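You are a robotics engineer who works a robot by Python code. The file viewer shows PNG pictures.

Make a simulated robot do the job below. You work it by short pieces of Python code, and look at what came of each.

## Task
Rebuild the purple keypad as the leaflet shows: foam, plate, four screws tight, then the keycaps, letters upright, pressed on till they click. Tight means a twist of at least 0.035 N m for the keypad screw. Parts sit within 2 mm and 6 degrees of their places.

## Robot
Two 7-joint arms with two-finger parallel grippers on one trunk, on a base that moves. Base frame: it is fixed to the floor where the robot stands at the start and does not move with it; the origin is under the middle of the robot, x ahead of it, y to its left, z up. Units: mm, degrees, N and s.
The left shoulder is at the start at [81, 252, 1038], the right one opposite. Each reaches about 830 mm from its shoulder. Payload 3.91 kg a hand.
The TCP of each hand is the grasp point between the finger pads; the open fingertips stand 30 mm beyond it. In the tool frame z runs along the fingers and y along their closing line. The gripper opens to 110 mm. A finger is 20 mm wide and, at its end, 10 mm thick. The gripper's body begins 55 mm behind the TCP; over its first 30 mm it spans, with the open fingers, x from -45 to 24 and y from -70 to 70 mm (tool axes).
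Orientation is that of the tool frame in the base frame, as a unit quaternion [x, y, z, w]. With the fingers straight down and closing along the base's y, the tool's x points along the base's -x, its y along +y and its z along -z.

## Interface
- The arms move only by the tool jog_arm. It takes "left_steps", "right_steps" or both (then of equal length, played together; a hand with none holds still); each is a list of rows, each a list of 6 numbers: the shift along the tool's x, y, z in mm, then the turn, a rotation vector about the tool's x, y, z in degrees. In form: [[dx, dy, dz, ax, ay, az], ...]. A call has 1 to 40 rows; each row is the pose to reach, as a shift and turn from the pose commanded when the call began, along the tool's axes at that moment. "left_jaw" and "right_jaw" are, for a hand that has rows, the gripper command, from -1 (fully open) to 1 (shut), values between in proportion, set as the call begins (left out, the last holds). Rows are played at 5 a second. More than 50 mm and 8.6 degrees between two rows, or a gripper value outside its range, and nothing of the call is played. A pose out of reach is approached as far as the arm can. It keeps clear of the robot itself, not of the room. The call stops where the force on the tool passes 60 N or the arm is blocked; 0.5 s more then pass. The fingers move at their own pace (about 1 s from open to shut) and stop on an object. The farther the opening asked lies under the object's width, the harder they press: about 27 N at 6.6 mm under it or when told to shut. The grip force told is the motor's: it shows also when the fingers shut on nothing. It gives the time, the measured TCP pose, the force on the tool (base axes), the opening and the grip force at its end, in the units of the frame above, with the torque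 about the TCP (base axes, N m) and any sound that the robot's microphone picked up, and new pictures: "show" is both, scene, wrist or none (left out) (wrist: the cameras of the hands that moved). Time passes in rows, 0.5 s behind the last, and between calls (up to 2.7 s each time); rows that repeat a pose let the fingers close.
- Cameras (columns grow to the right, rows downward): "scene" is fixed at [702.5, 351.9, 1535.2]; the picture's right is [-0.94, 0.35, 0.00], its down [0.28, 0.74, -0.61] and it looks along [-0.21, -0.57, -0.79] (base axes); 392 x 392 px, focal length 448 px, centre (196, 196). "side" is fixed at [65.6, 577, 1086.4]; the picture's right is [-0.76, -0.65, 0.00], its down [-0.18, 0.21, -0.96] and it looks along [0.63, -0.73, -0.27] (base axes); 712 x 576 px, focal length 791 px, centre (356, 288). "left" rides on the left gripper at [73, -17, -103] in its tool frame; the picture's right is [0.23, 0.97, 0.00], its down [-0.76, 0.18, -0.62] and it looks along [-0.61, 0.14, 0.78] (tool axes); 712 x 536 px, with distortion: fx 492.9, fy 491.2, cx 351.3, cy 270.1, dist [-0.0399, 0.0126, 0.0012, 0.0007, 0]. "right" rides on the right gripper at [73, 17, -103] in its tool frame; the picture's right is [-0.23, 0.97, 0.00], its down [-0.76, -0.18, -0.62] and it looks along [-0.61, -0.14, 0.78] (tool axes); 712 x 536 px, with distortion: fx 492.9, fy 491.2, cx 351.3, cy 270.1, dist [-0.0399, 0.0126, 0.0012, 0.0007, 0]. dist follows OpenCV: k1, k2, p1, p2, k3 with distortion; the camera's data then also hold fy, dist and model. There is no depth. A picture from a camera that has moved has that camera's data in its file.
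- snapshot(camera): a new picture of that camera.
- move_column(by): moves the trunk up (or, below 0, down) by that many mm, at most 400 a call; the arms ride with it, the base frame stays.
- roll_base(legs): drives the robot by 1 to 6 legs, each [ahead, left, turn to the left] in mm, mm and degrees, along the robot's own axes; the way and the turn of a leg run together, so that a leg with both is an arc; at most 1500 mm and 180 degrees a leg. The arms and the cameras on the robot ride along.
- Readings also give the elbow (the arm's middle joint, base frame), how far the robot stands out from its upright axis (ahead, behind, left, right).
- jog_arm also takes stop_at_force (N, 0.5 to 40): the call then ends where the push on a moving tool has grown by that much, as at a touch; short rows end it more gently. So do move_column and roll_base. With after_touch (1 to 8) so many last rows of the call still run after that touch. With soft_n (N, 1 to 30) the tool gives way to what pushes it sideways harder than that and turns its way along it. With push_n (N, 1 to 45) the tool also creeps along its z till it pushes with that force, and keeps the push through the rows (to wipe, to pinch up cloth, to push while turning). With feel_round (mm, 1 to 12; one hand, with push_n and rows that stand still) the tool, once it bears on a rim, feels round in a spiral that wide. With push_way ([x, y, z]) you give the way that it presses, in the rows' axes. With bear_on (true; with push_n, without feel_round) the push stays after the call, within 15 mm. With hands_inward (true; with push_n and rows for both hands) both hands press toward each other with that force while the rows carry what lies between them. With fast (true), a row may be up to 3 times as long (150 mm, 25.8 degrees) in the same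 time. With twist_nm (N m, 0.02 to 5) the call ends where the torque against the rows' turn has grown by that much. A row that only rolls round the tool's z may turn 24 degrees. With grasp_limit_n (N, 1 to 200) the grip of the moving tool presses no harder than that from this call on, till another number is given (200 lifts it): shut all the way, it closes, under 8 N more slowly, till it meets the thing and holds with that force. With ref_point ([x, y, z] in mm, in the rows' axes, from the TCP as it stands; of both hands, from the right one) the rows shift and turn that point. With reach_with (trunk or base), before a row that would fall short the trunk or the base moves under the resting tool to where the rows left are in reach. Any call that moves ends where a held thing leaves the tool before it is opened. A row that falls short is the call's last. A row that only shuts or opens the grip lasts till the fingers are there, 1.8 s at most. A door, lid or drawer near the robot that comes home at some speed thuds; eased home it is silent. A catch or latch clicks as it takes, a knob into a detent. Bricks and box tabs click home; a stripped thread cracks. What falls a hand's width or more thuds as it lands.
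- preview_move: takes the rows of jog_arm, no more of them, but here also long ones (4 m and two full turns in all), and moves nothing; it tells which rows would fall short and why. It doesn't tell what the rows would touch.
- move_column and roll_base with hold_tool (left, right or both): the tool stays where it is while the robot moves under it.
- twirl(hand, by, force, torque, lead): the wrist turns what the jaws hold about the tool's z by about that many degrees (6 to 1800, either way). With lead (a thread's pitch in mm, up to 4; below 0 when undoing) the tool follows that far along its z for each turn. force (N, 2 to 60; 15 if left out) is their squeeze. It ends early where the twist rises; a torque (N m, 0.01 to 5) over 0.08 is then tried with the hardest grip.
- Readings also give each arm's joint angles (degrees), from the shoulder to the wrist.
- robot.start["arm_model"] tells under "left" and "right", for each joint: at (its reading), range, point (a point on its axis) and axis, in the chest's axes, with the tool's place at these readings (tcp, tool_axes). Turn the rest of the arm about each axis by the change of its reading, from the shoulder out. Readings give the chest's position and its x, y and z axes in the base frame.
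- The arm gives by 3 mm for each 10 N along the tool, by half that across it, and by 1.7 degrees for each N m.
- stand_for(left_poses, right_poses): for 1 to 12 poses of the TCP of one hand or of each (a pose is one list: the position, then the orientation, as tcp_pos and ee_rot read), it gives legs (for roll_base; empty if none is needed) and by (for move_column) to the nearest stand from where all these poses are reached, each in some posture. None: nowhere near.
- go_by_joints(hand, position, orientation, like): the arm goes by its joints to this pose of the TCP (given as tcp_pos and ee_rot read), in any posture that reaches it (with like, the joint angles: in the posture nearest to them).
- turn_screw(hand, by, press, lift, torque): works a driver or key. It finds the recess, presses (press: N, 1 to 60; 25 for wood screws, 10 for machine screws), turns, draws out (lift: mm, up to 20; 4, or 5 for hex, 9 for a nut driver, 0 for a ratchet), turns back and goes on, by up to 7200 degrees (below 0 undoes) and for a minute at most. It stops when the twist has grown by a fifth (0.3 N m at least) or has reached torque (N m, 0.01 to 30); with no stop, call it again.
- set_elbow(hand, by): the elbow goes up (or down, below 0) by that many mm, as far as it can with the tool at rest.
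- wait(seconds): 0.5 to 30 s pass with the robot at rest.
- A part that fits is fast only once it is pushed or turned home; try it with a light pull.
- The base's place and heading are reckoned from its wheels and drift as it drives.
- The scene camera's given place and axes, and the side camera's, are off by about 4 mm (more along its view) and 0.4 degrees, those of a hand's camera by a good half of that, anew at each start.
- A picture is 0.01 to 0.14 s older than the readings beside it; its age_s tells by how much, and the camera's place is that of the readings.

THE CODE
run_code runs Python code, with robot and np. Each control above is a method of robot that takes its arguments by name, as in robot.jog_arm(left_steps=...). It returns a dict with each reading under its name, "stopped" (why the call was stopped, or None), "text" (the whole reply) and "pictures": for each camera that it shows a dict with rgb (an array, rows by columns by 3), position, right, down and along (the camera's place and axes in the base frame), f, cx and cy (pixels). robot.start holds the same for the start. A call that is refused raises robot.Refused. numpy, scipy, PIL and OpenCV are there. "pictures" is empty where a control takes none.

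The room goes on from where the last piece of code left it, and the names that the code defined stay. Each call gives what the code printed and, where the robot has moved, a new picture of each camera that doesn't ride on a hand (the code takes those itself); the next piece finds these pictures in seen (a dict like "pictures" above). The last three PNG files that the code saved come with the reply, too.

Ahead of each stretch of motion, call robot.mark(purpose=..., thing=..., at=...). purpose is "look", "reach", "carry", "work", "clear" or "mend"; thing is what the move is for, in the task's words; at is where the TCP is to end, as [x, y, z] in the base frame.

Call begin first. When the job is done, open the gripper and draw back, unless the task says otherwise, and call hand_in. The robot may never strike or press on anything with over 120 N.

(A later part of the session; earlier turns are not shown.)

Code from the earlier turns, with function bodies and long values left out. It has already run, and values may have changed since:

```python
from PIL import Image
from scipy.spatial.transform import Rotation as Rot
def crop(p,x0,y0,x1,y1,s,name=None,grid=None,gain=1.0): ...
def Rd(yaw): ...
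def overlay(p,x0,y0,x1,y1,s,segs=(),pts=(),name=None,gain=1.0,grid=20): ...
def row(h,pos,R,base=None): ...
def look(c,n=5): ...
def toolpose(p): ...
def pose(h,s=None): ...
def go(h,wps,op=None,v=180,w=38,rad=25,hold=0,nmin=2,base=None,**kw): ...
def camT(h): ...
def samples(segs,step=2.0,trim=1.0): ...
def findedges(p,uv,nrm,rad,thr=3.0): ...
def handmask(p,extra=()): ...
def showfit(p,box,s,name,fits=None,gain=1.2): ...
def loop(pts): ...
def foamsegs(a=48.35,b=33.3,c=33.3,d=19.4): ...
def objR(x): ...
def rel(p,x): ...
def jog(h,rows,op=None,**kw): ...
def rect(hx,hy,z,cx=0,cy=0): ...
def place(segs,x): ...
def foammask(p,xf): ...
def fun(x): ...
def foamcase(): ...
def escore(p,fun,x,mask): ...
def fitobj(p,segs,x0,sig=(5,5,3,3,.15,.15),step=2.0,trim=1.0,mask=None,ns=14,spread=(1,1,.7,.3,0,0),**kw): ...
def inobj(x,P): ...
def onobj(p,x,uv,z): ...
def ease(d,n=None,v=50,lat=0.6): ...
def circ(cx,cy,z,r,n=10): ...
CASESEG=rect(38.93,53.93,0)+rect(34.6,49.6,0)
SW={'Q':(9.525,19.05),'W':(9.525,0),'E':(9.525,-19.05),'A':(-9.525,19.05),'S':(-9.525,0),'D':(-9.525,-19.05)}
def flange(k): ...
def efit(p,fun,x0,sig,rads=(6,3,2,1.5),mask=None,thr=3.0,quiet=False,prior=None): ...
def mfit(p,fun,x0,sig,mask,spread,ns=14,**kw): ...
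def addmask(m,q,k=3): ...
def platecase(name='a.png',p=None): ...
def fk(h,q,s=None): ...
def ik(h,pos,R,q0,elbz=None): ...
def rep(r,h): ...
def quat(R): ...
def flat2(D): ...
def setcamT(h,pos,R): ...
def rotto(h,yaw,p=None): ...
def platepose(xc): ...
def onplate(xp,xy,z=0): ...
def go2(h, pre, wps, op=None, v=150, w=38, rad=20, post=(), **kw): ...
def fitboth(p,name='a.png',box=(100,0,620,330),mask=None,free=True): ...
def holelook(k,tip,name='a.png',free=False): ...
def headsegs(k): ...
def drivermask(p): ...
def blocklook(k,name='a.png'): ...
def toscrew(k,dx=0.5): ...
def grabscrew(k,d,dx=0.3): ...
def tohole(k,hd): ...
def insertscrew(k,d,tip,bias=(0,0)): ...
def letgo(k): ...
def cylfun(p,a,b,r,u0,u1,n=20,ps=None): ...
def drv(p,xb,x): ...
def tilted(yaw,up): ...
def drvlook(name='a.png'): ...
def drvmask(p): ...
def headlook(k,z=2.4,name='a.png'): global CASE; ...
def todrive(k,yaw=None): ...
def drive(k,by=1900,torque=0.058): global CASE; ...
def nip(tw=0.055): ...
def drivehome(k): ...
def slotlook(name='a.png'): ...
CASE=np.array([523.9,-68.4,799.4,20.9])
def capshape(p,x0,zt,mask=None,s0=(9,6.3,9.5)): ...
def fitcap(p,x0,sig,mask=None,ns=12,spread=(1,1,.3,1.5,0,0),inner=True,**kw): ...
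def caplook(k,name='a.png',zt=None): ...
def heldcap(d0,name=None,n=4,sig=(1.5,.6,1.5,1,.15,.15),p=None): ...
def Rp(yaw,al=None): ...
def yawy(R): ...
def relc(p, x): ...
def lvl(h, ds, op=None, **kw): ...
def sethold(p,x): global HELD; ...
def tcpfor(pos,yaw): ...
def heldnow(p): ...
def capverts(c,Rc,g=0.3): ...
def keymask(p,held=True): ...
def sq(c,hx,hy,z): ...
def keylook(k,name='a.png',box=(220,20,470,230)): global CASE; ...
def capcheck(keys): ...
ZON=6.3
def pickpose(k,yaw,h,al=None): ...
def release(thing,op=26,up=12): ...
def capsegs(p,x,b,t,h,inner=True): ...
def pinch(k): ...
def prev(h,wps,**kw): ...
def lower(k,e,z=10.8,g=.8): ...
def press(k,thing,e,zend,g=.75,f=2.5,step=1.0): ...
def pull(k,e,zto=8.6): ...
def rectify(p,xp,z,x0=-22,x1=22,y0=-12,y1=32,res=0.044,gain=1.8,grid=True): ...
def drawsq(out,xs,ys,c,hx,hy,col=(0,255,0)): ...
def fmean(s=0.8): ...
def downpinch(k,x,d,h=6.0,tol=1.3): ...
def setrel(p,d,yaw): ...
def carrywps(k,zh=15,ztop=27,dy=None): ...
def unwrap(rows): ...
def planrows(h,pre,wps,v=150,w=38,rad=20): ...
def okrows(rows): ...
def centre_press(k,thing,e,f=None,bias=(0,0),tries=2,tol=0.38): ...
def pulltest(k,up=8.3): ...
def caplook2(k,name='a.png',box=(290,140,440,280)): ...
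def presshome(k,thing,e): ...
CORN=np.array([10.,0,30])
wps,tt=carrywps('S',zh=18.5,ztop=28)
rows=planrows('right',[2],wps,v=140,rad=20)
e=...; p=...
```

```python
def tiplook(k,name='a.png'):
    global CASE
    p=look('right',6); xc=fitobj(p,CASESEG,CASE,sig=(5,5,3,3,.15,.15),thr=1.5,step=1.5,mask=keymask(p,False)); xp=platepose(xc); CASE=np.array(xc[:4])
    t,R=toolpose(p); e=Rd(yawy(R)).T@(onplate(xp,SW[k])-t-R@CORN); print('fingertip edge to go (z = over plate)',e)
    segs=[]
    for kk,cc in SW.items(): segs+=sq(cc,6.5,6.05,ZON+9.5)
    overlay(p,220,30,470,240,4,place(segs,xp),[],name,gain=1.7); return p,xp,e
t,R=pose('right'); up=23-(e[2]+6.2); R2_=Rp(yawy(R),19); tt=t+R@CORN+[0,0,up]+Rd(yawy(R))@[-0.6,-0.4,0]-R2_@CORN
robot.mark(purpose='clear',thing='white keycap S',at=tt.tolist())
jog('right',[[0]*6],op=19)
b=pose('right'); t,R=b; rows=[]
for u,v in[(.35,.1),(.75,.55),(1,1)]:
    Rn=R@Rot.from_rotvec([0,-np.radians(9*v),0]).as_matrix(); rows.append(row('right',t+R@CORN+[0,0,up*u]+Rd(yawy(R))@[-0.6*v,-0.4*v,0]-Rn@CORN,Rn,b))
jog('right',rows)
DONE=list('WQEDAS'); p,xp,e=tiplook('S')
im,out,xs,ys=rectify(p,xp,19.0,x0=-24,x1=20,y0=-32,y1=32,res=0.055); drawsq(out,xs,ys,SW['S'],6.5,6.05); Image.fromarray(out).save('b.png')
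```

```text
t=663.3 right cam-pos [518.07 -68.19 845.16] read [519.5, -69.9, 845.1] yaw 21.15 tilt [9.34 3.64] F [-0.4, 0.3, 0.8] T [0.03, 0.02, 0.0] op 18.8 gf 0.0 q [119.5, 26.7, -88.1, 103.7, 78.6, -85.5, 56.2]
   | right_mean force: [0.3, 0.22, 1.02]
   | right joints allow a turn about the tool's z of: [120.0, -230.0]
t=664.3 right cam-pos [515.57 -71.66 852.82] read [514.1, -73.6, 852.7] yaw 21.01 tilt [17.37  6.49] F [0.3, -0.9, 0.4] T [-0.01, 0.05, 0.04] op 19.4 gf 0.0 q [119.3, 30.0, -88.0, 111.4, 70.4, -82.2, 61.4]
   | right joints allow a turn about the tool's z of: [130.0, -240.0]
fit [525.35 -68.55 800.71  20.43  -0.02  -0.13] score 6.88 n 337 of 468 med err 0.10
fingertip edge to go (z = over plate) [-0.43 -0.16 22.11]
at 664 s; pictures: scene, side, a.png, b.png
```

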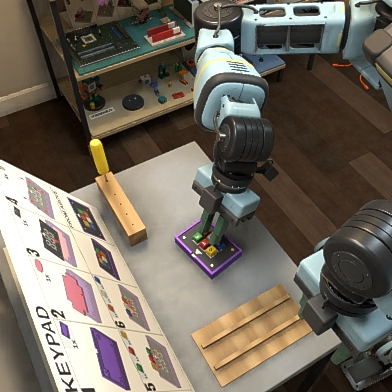

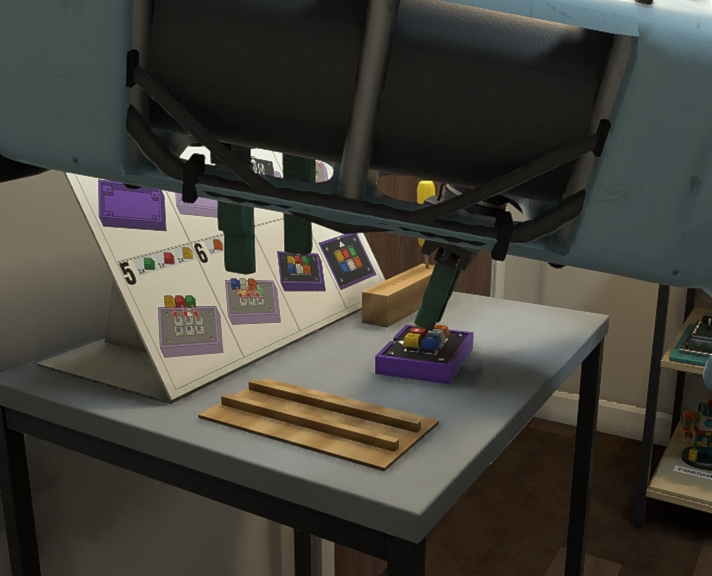

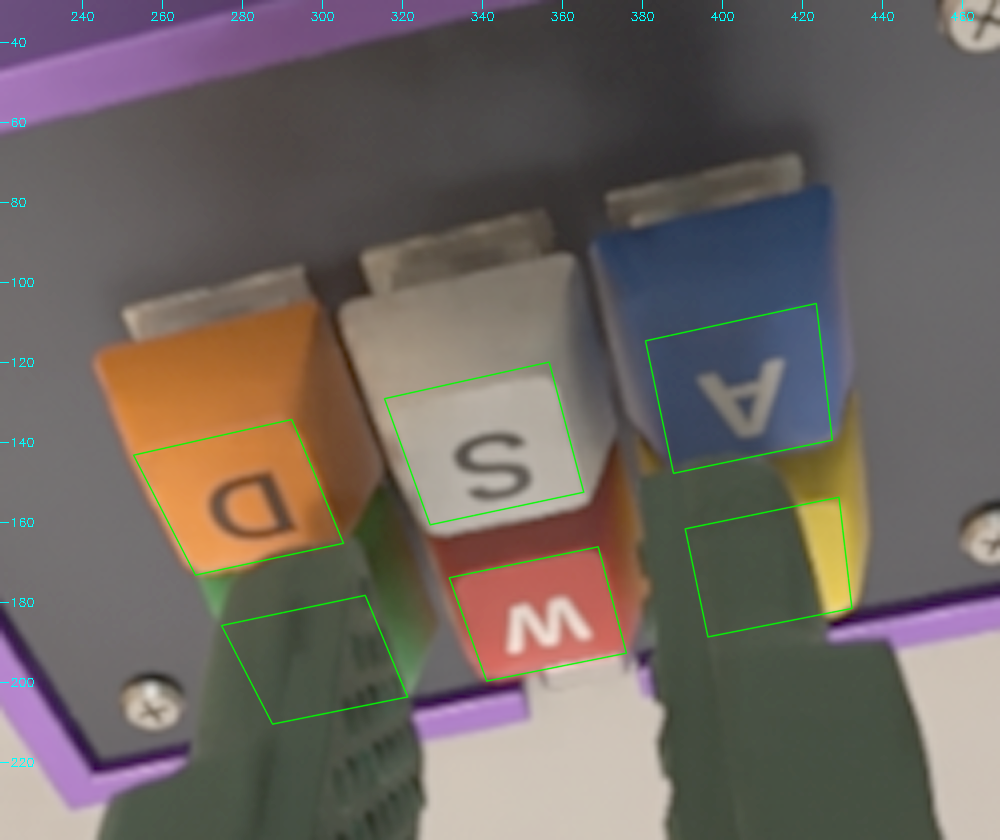

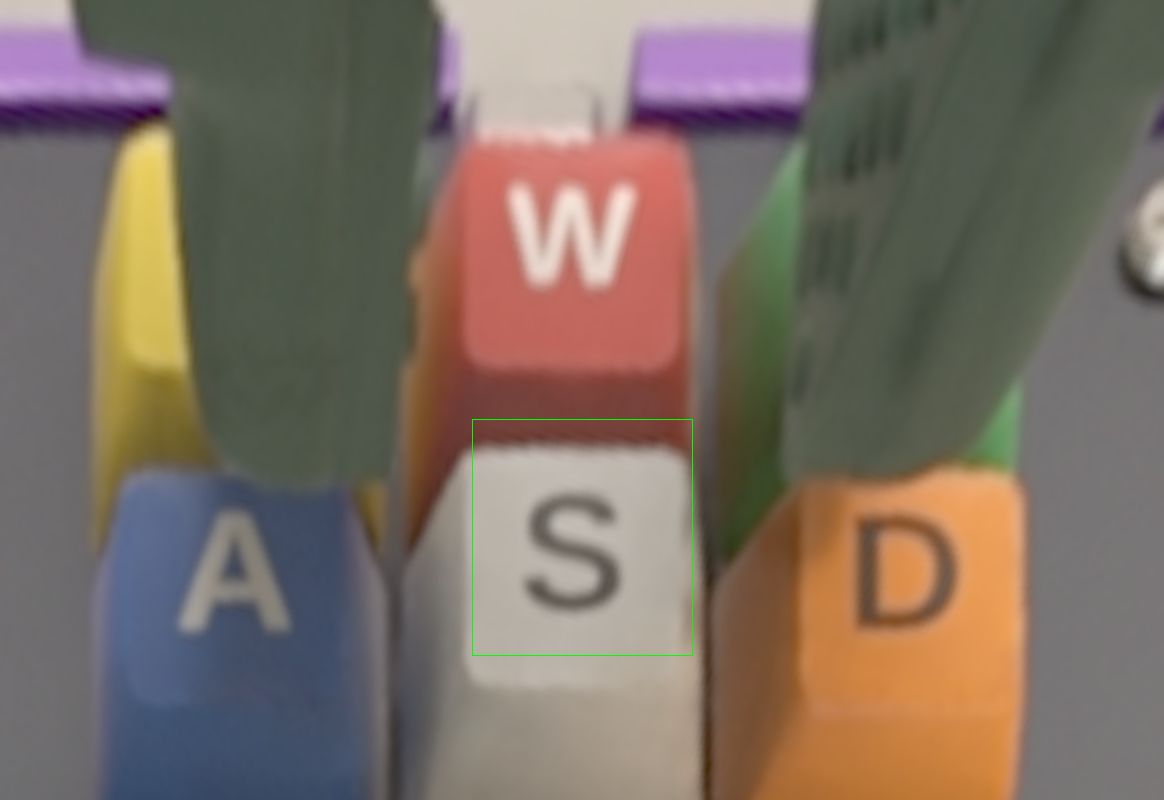

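```python
t,R=pose('right'); robot.mark(purpose='work',thing='white keycap S',at=(t-[0,0,e[2]-11.7]).tolist())
lvl('right',[[0,0,0.5],[-0.1,-0.1,2.0],[-0.1,-0.1,3.5]],op=0,grasp_limit_n=200)
p,xp,e=tiplook('S','b.png')
if np.abs(e[:2]).max()<1.3:
    dz=e[2]-11.7+3.3; n=int(np.ceil(dz/1.1))
    r=lvl('right',[[e[0]*.3,e[1]*.4,dz*(i+1)/n] for i in range(n)],stop_at_force=12)
    p,xp,e=tiplook('S')
```

```text
t=665.6 right cam-pos [514.87 -72.28 849.68] read [515.1, -71.7, 850.7] yaw 20.99 tilt [17.36  6.43] F [-0.4, 0.0, 0.5] T [0.02, 0.01, 0.0] op 0.1 gf 20.3 q [119.0, 30.1, -88.2, 111.4, 70.0, -82.0, 61.3]
   | right joints allow a turn about the tool's z of: [130.0, -240.0]
fit [524.46 -68.64 800.44  20.42  -0.06  -0.16] score 7.28 n 363 of 468 med err 0.08
fingertip edge to go (z = over plate) [-0.46  0.42 19.25]
t=667.9 right cam-pos [515.31 -71.58 842.71] read [515.6, -73.1, 842.7] yaw 21.03 tilt [17.62  6.54] F [-1.4, -1.5, 9.7] T [-0.02, 0.02, -0.01] op 0.1 gf 20.6 q [118.1, 30.2, -88.5, 111.5, 68.8, -81.5, 61.5]
   | right joints allow a turn about the tool's z of: [130.0, -240.0]
   | heard: snap, click
fit [525.47 -67.84 800.94  20.46  -0.04  -0.22] score 7.17 n 377 of 468 med err 0.08
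fingertip edge to go (z = over plate) [-0.87  0.31 11.78]
at 668 s; pictures: scene, side, b.png, a.png
```

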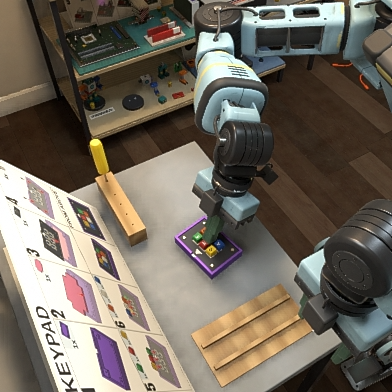

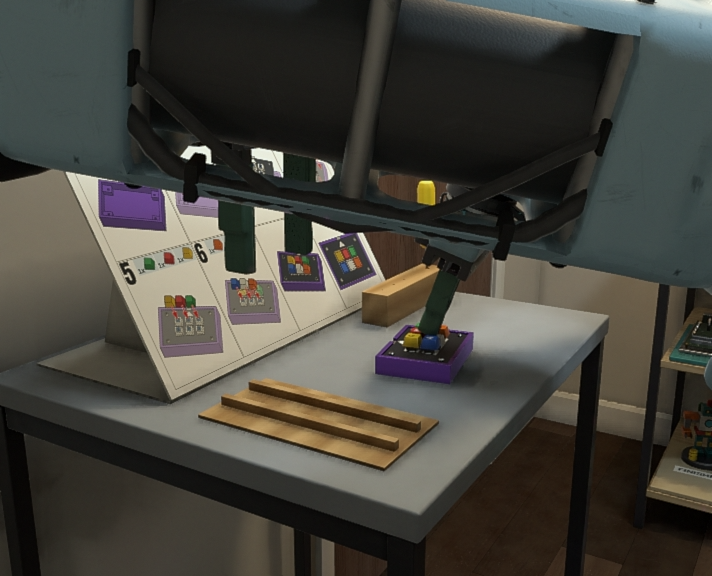

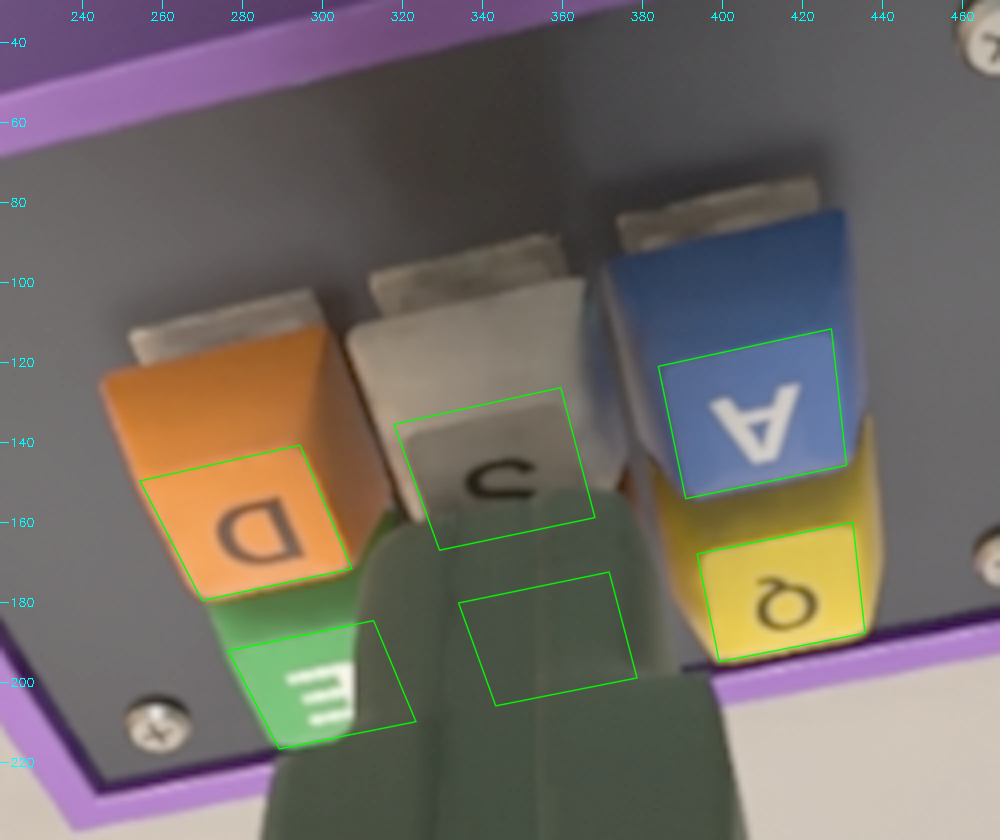

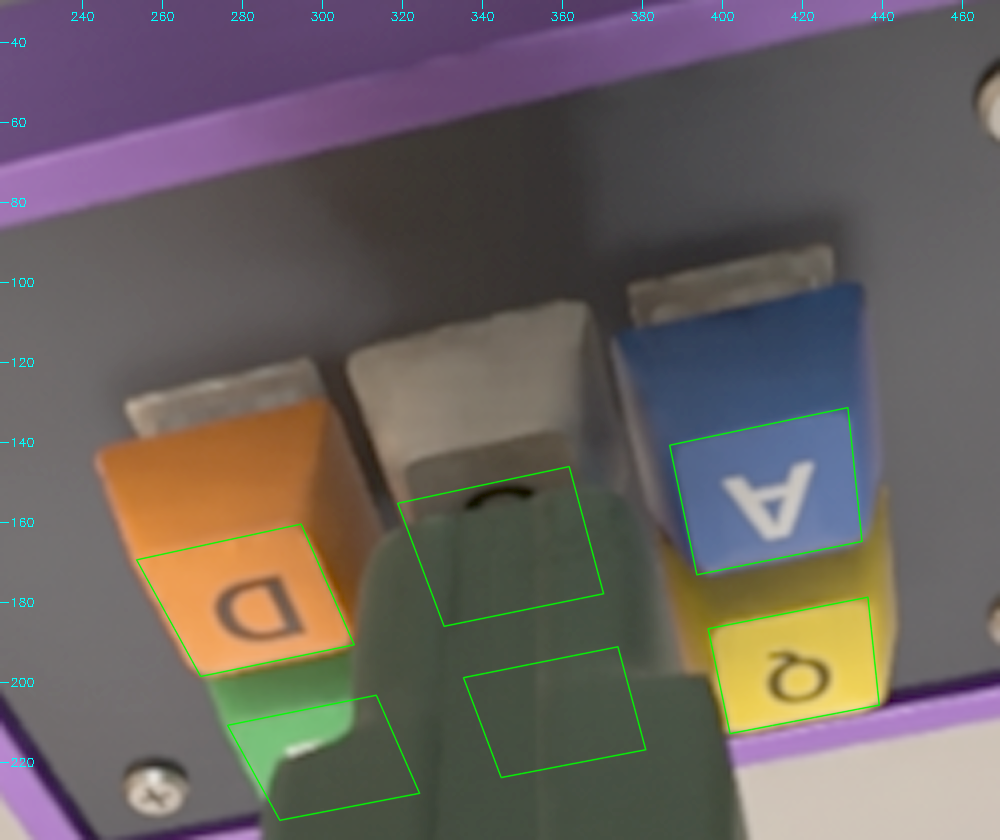

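```python
robot.mark(purpose='clear',thing='purple keypad',at=[470,-170,980])
lvl('right',[[0,0,-6],[0,0,-16]])
r=go('right',[(512,-74,880,Rp(19,10))],op=110,v=100)
p,xp,e=tiplook('S'); RFIN=p
crop(p,130,0,560,280,2.5,'a.png',gain=1.5) if False else Image.fromarray(p['rgb'].astype(np.uint8)).resize((1424,1072),Image.LANCZOS).save('a.png')
im,out,xs,ys=rectify(p,xp,15.7,x0=-24,x1=24,y0=-33,y1=33,res=0.055,gain=1.4)
for k in SW: drawsq(out,xs,ys,SW[k],6.5,6.05)
Image.fromarray(out).save('b.png')
```

```text
t=668.7 right cam-pos [515.18 -71.71 853.24] read [514.9, -74.0, 855.1] yaw 21.09 tilt [17.32  6.53] F [-0.4, -0.2, -0.1] T [0.03, 0.03, 0.0] op 0.1 gf 21.0 q [120.5, 30.2, -88.4, 111.7, 71.2, -82.0, 61.5]
   | right joints allow a turn about the tool's z of: [130.0, -240.0]
t=670.0 right cam-pos [512.23 -74.91 881.97] read [513.0, -75.4, 882.1] yaw 18.87 tilt [9.21 3.43] F [0.0, 0.7, -0.6] T [-0.03, 0.03, 0.02] op 110.1 gf 0.0 q [123.1, 27.6, -85.5, 105.4, 82.7, -89.1, 58.9]
   | right joints allow a turn about the tool's z of: [110.0, -230.0]
fit [524.4  -68.44 800.32  20.53  -0.03  -0.09] score 7.18 n 412 of 468 med err 0.18
fingertip edge to go (z = over plate) [-8.74  2.01 52.  ]
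at 670 s; pictures: scene, side, a.png, b.png
```

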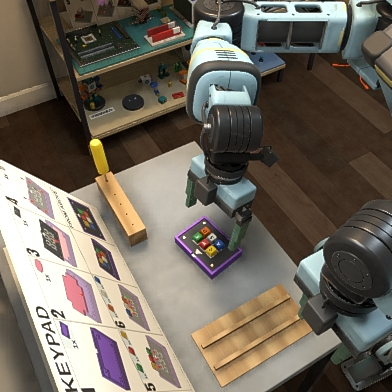

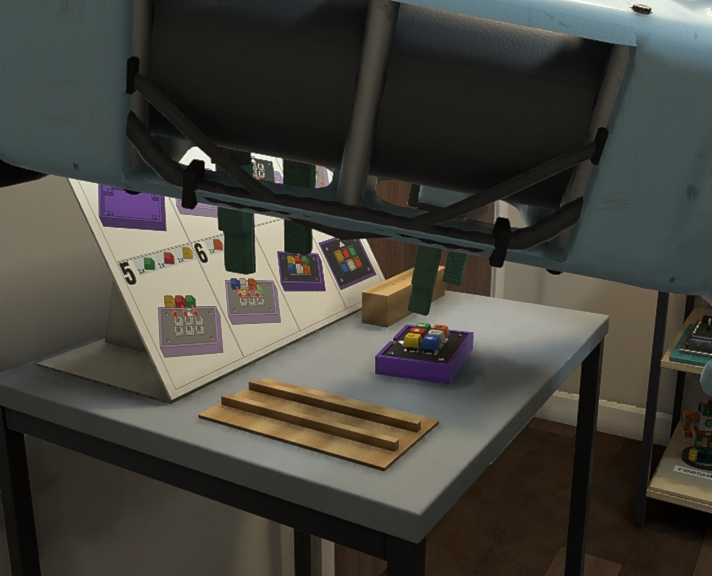

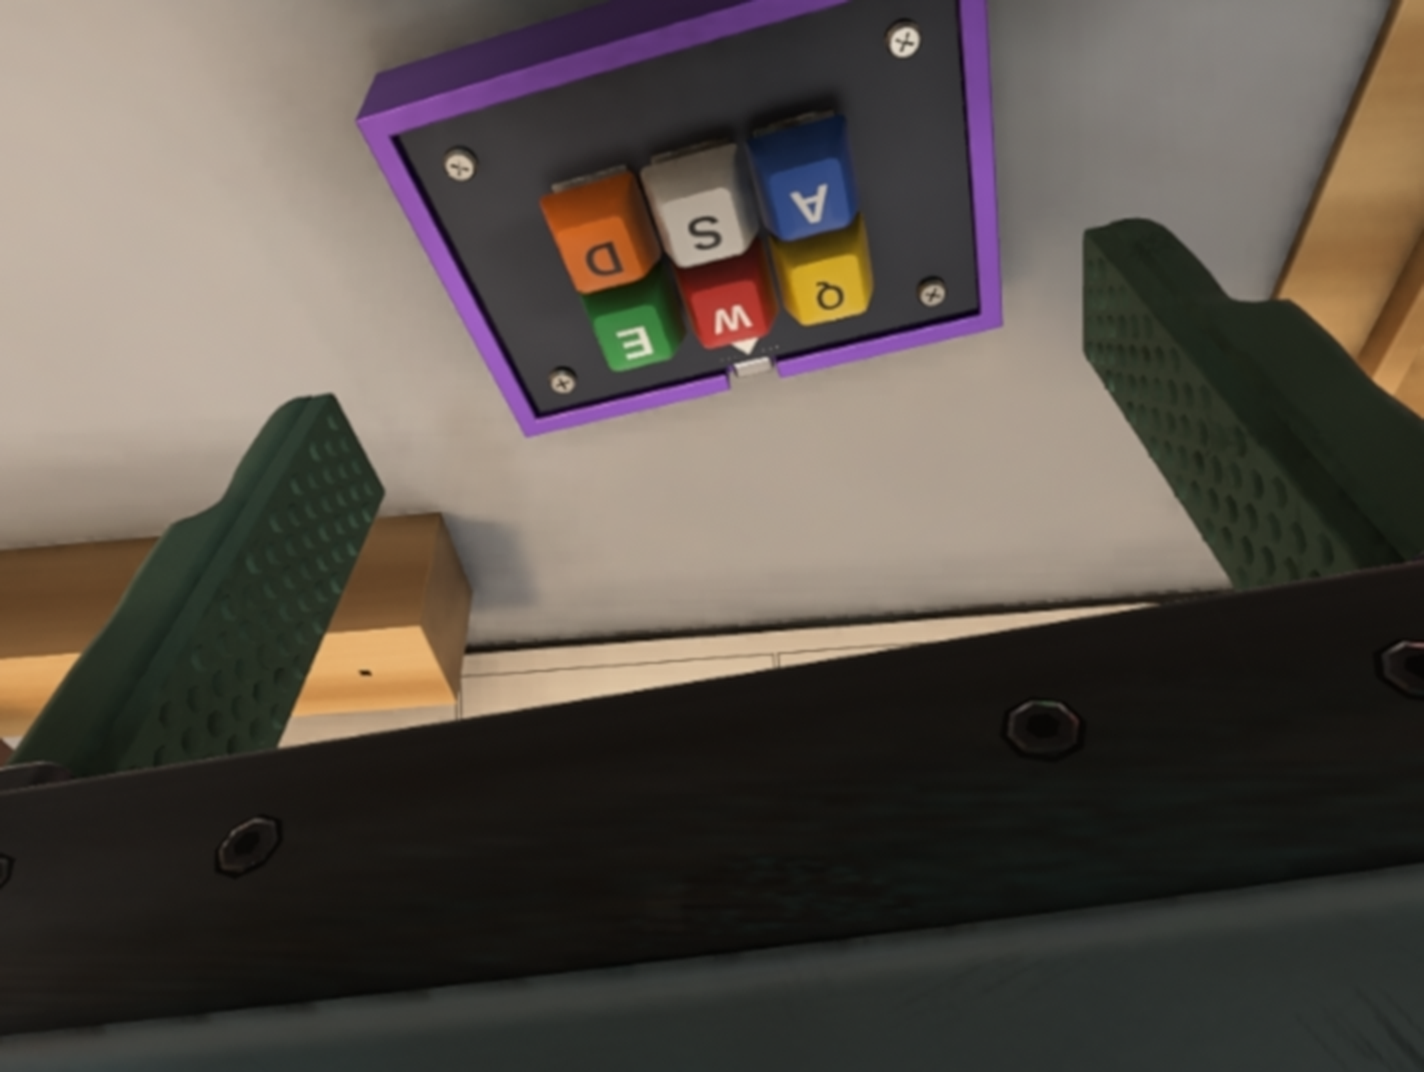

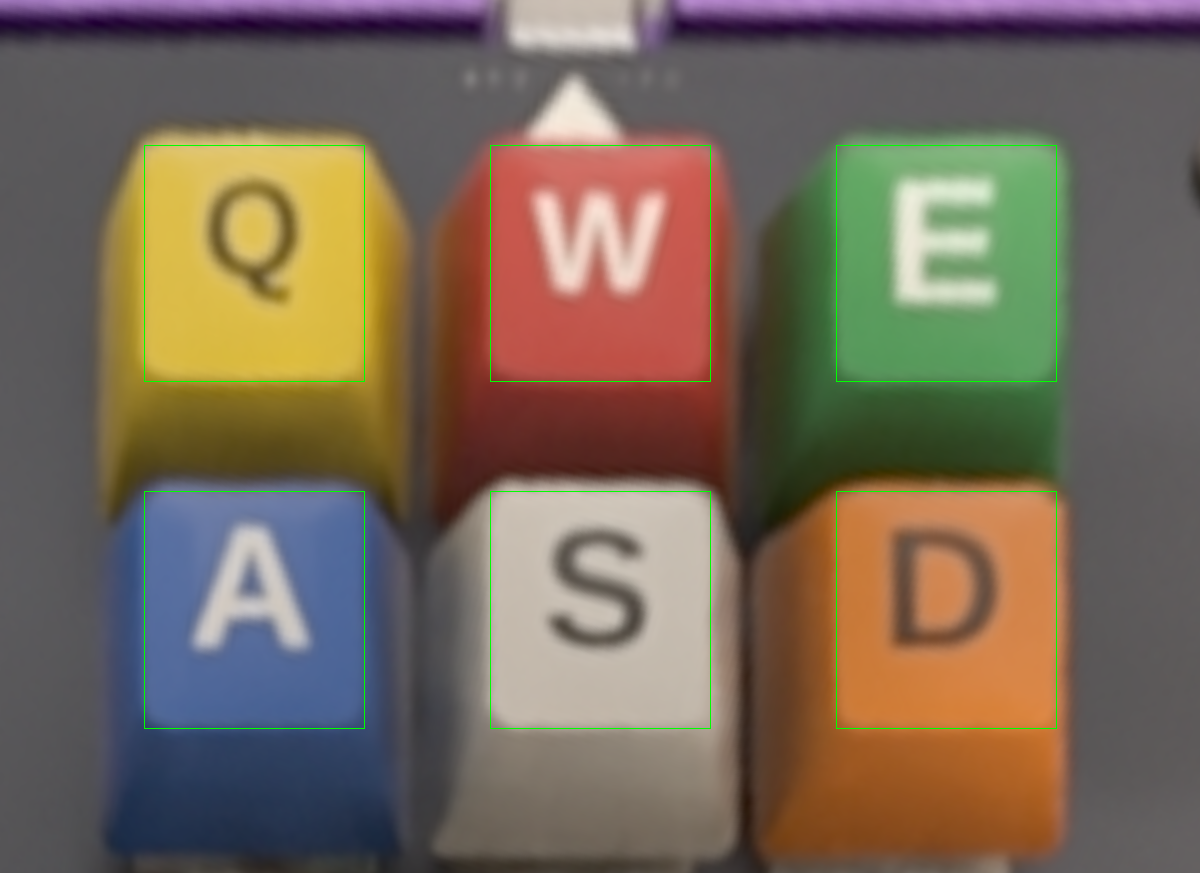

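```python
rows=planrows('right',[],[(470,-170,980,0.)],v=170)
if okrows(rows): r=jog('right',rows)
s=look('scene',6); s2=look('side',6); P0_=robot.start['pictures']
a=np.hstack([P0_['scene']['rgb'][110:392,:392],s['rgb'][110:392,:392].astype(np.uint8)]); Image.fromarray(a).resize((a.shape[1]*2,a.shape[0]*2),Image.LANCZOS).save('a.png')
b=np.vstack([P0_['side']['rgb'][150:480,60:620],s2['rgb'][150:480,60:620].astype(np.uint8)]); Image.fromarray(b).resize((b.shape[1]*2,b.shape[0]*2),Image.LANCZOS).save('b.png')
```

```text
preview: 7 every row is in reach
t=671.7 right cam-pos [ 468.27 -167.35  979.53] read [469.5, -169.2, 979.1] yaw 0.02 tilt [ 0.31 -0.09] F [0.9, -0.1, -0.1] T [0.01, 0.02, 0.02] op 110.1 gf 0.1 q [132.1, 40.0, -78.9, 110.1, 102.2, -103.3, 72.2]
   | right joints allow a turn about the tool's z of: [100.0, -240.0]
at 672 s; pictures: scene, side, a.png, b.png
```

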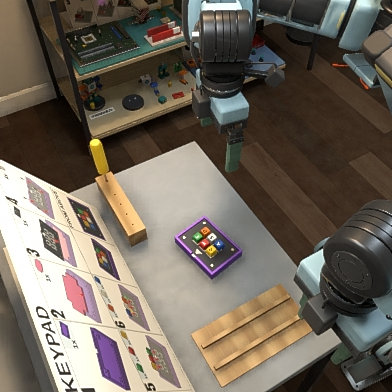

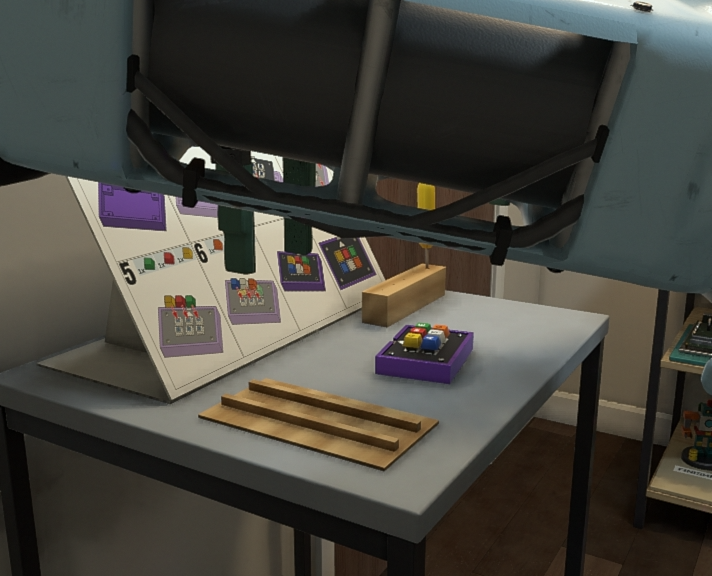

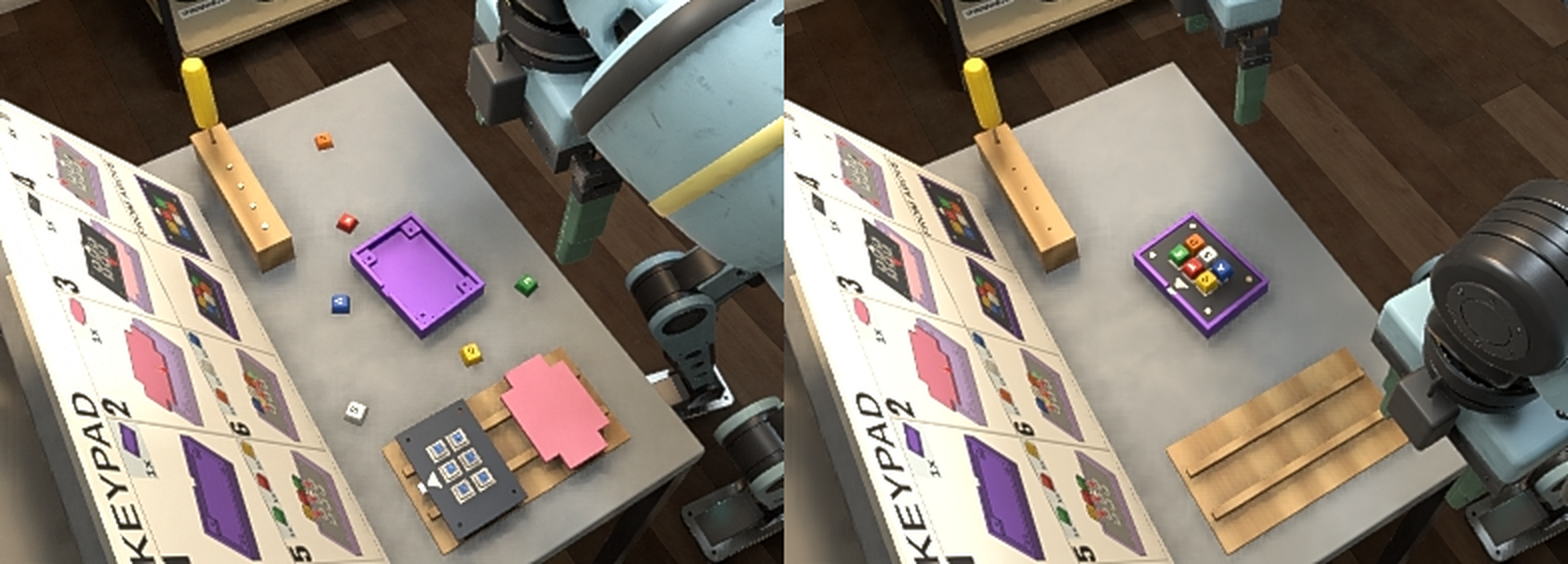

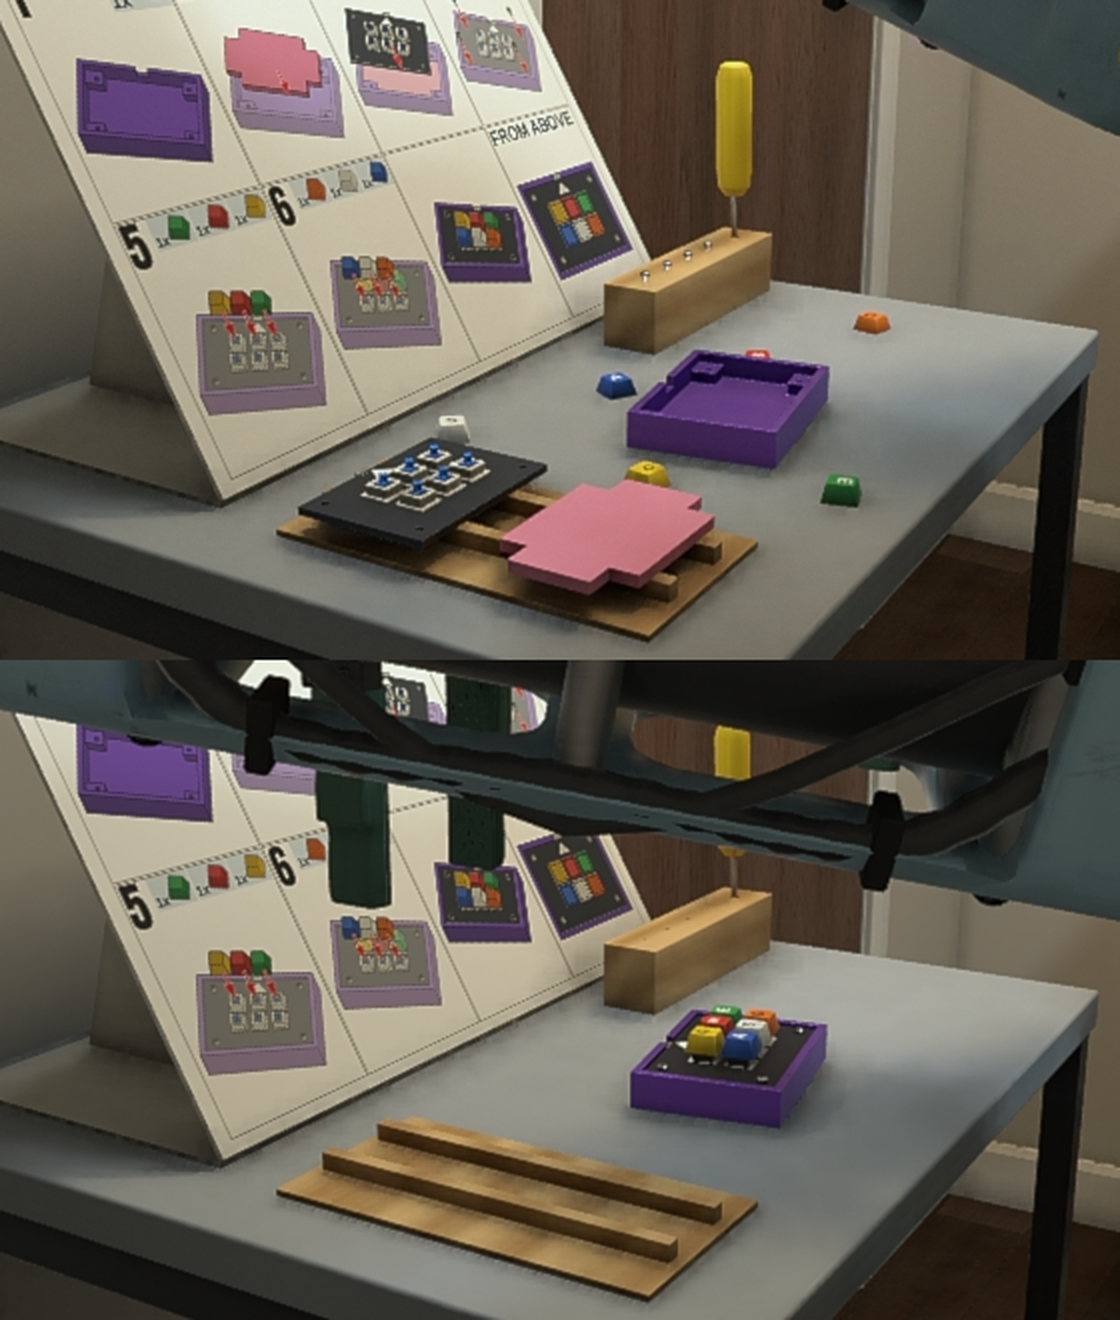

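Request:
hand_in()

```text
Handed in.
```

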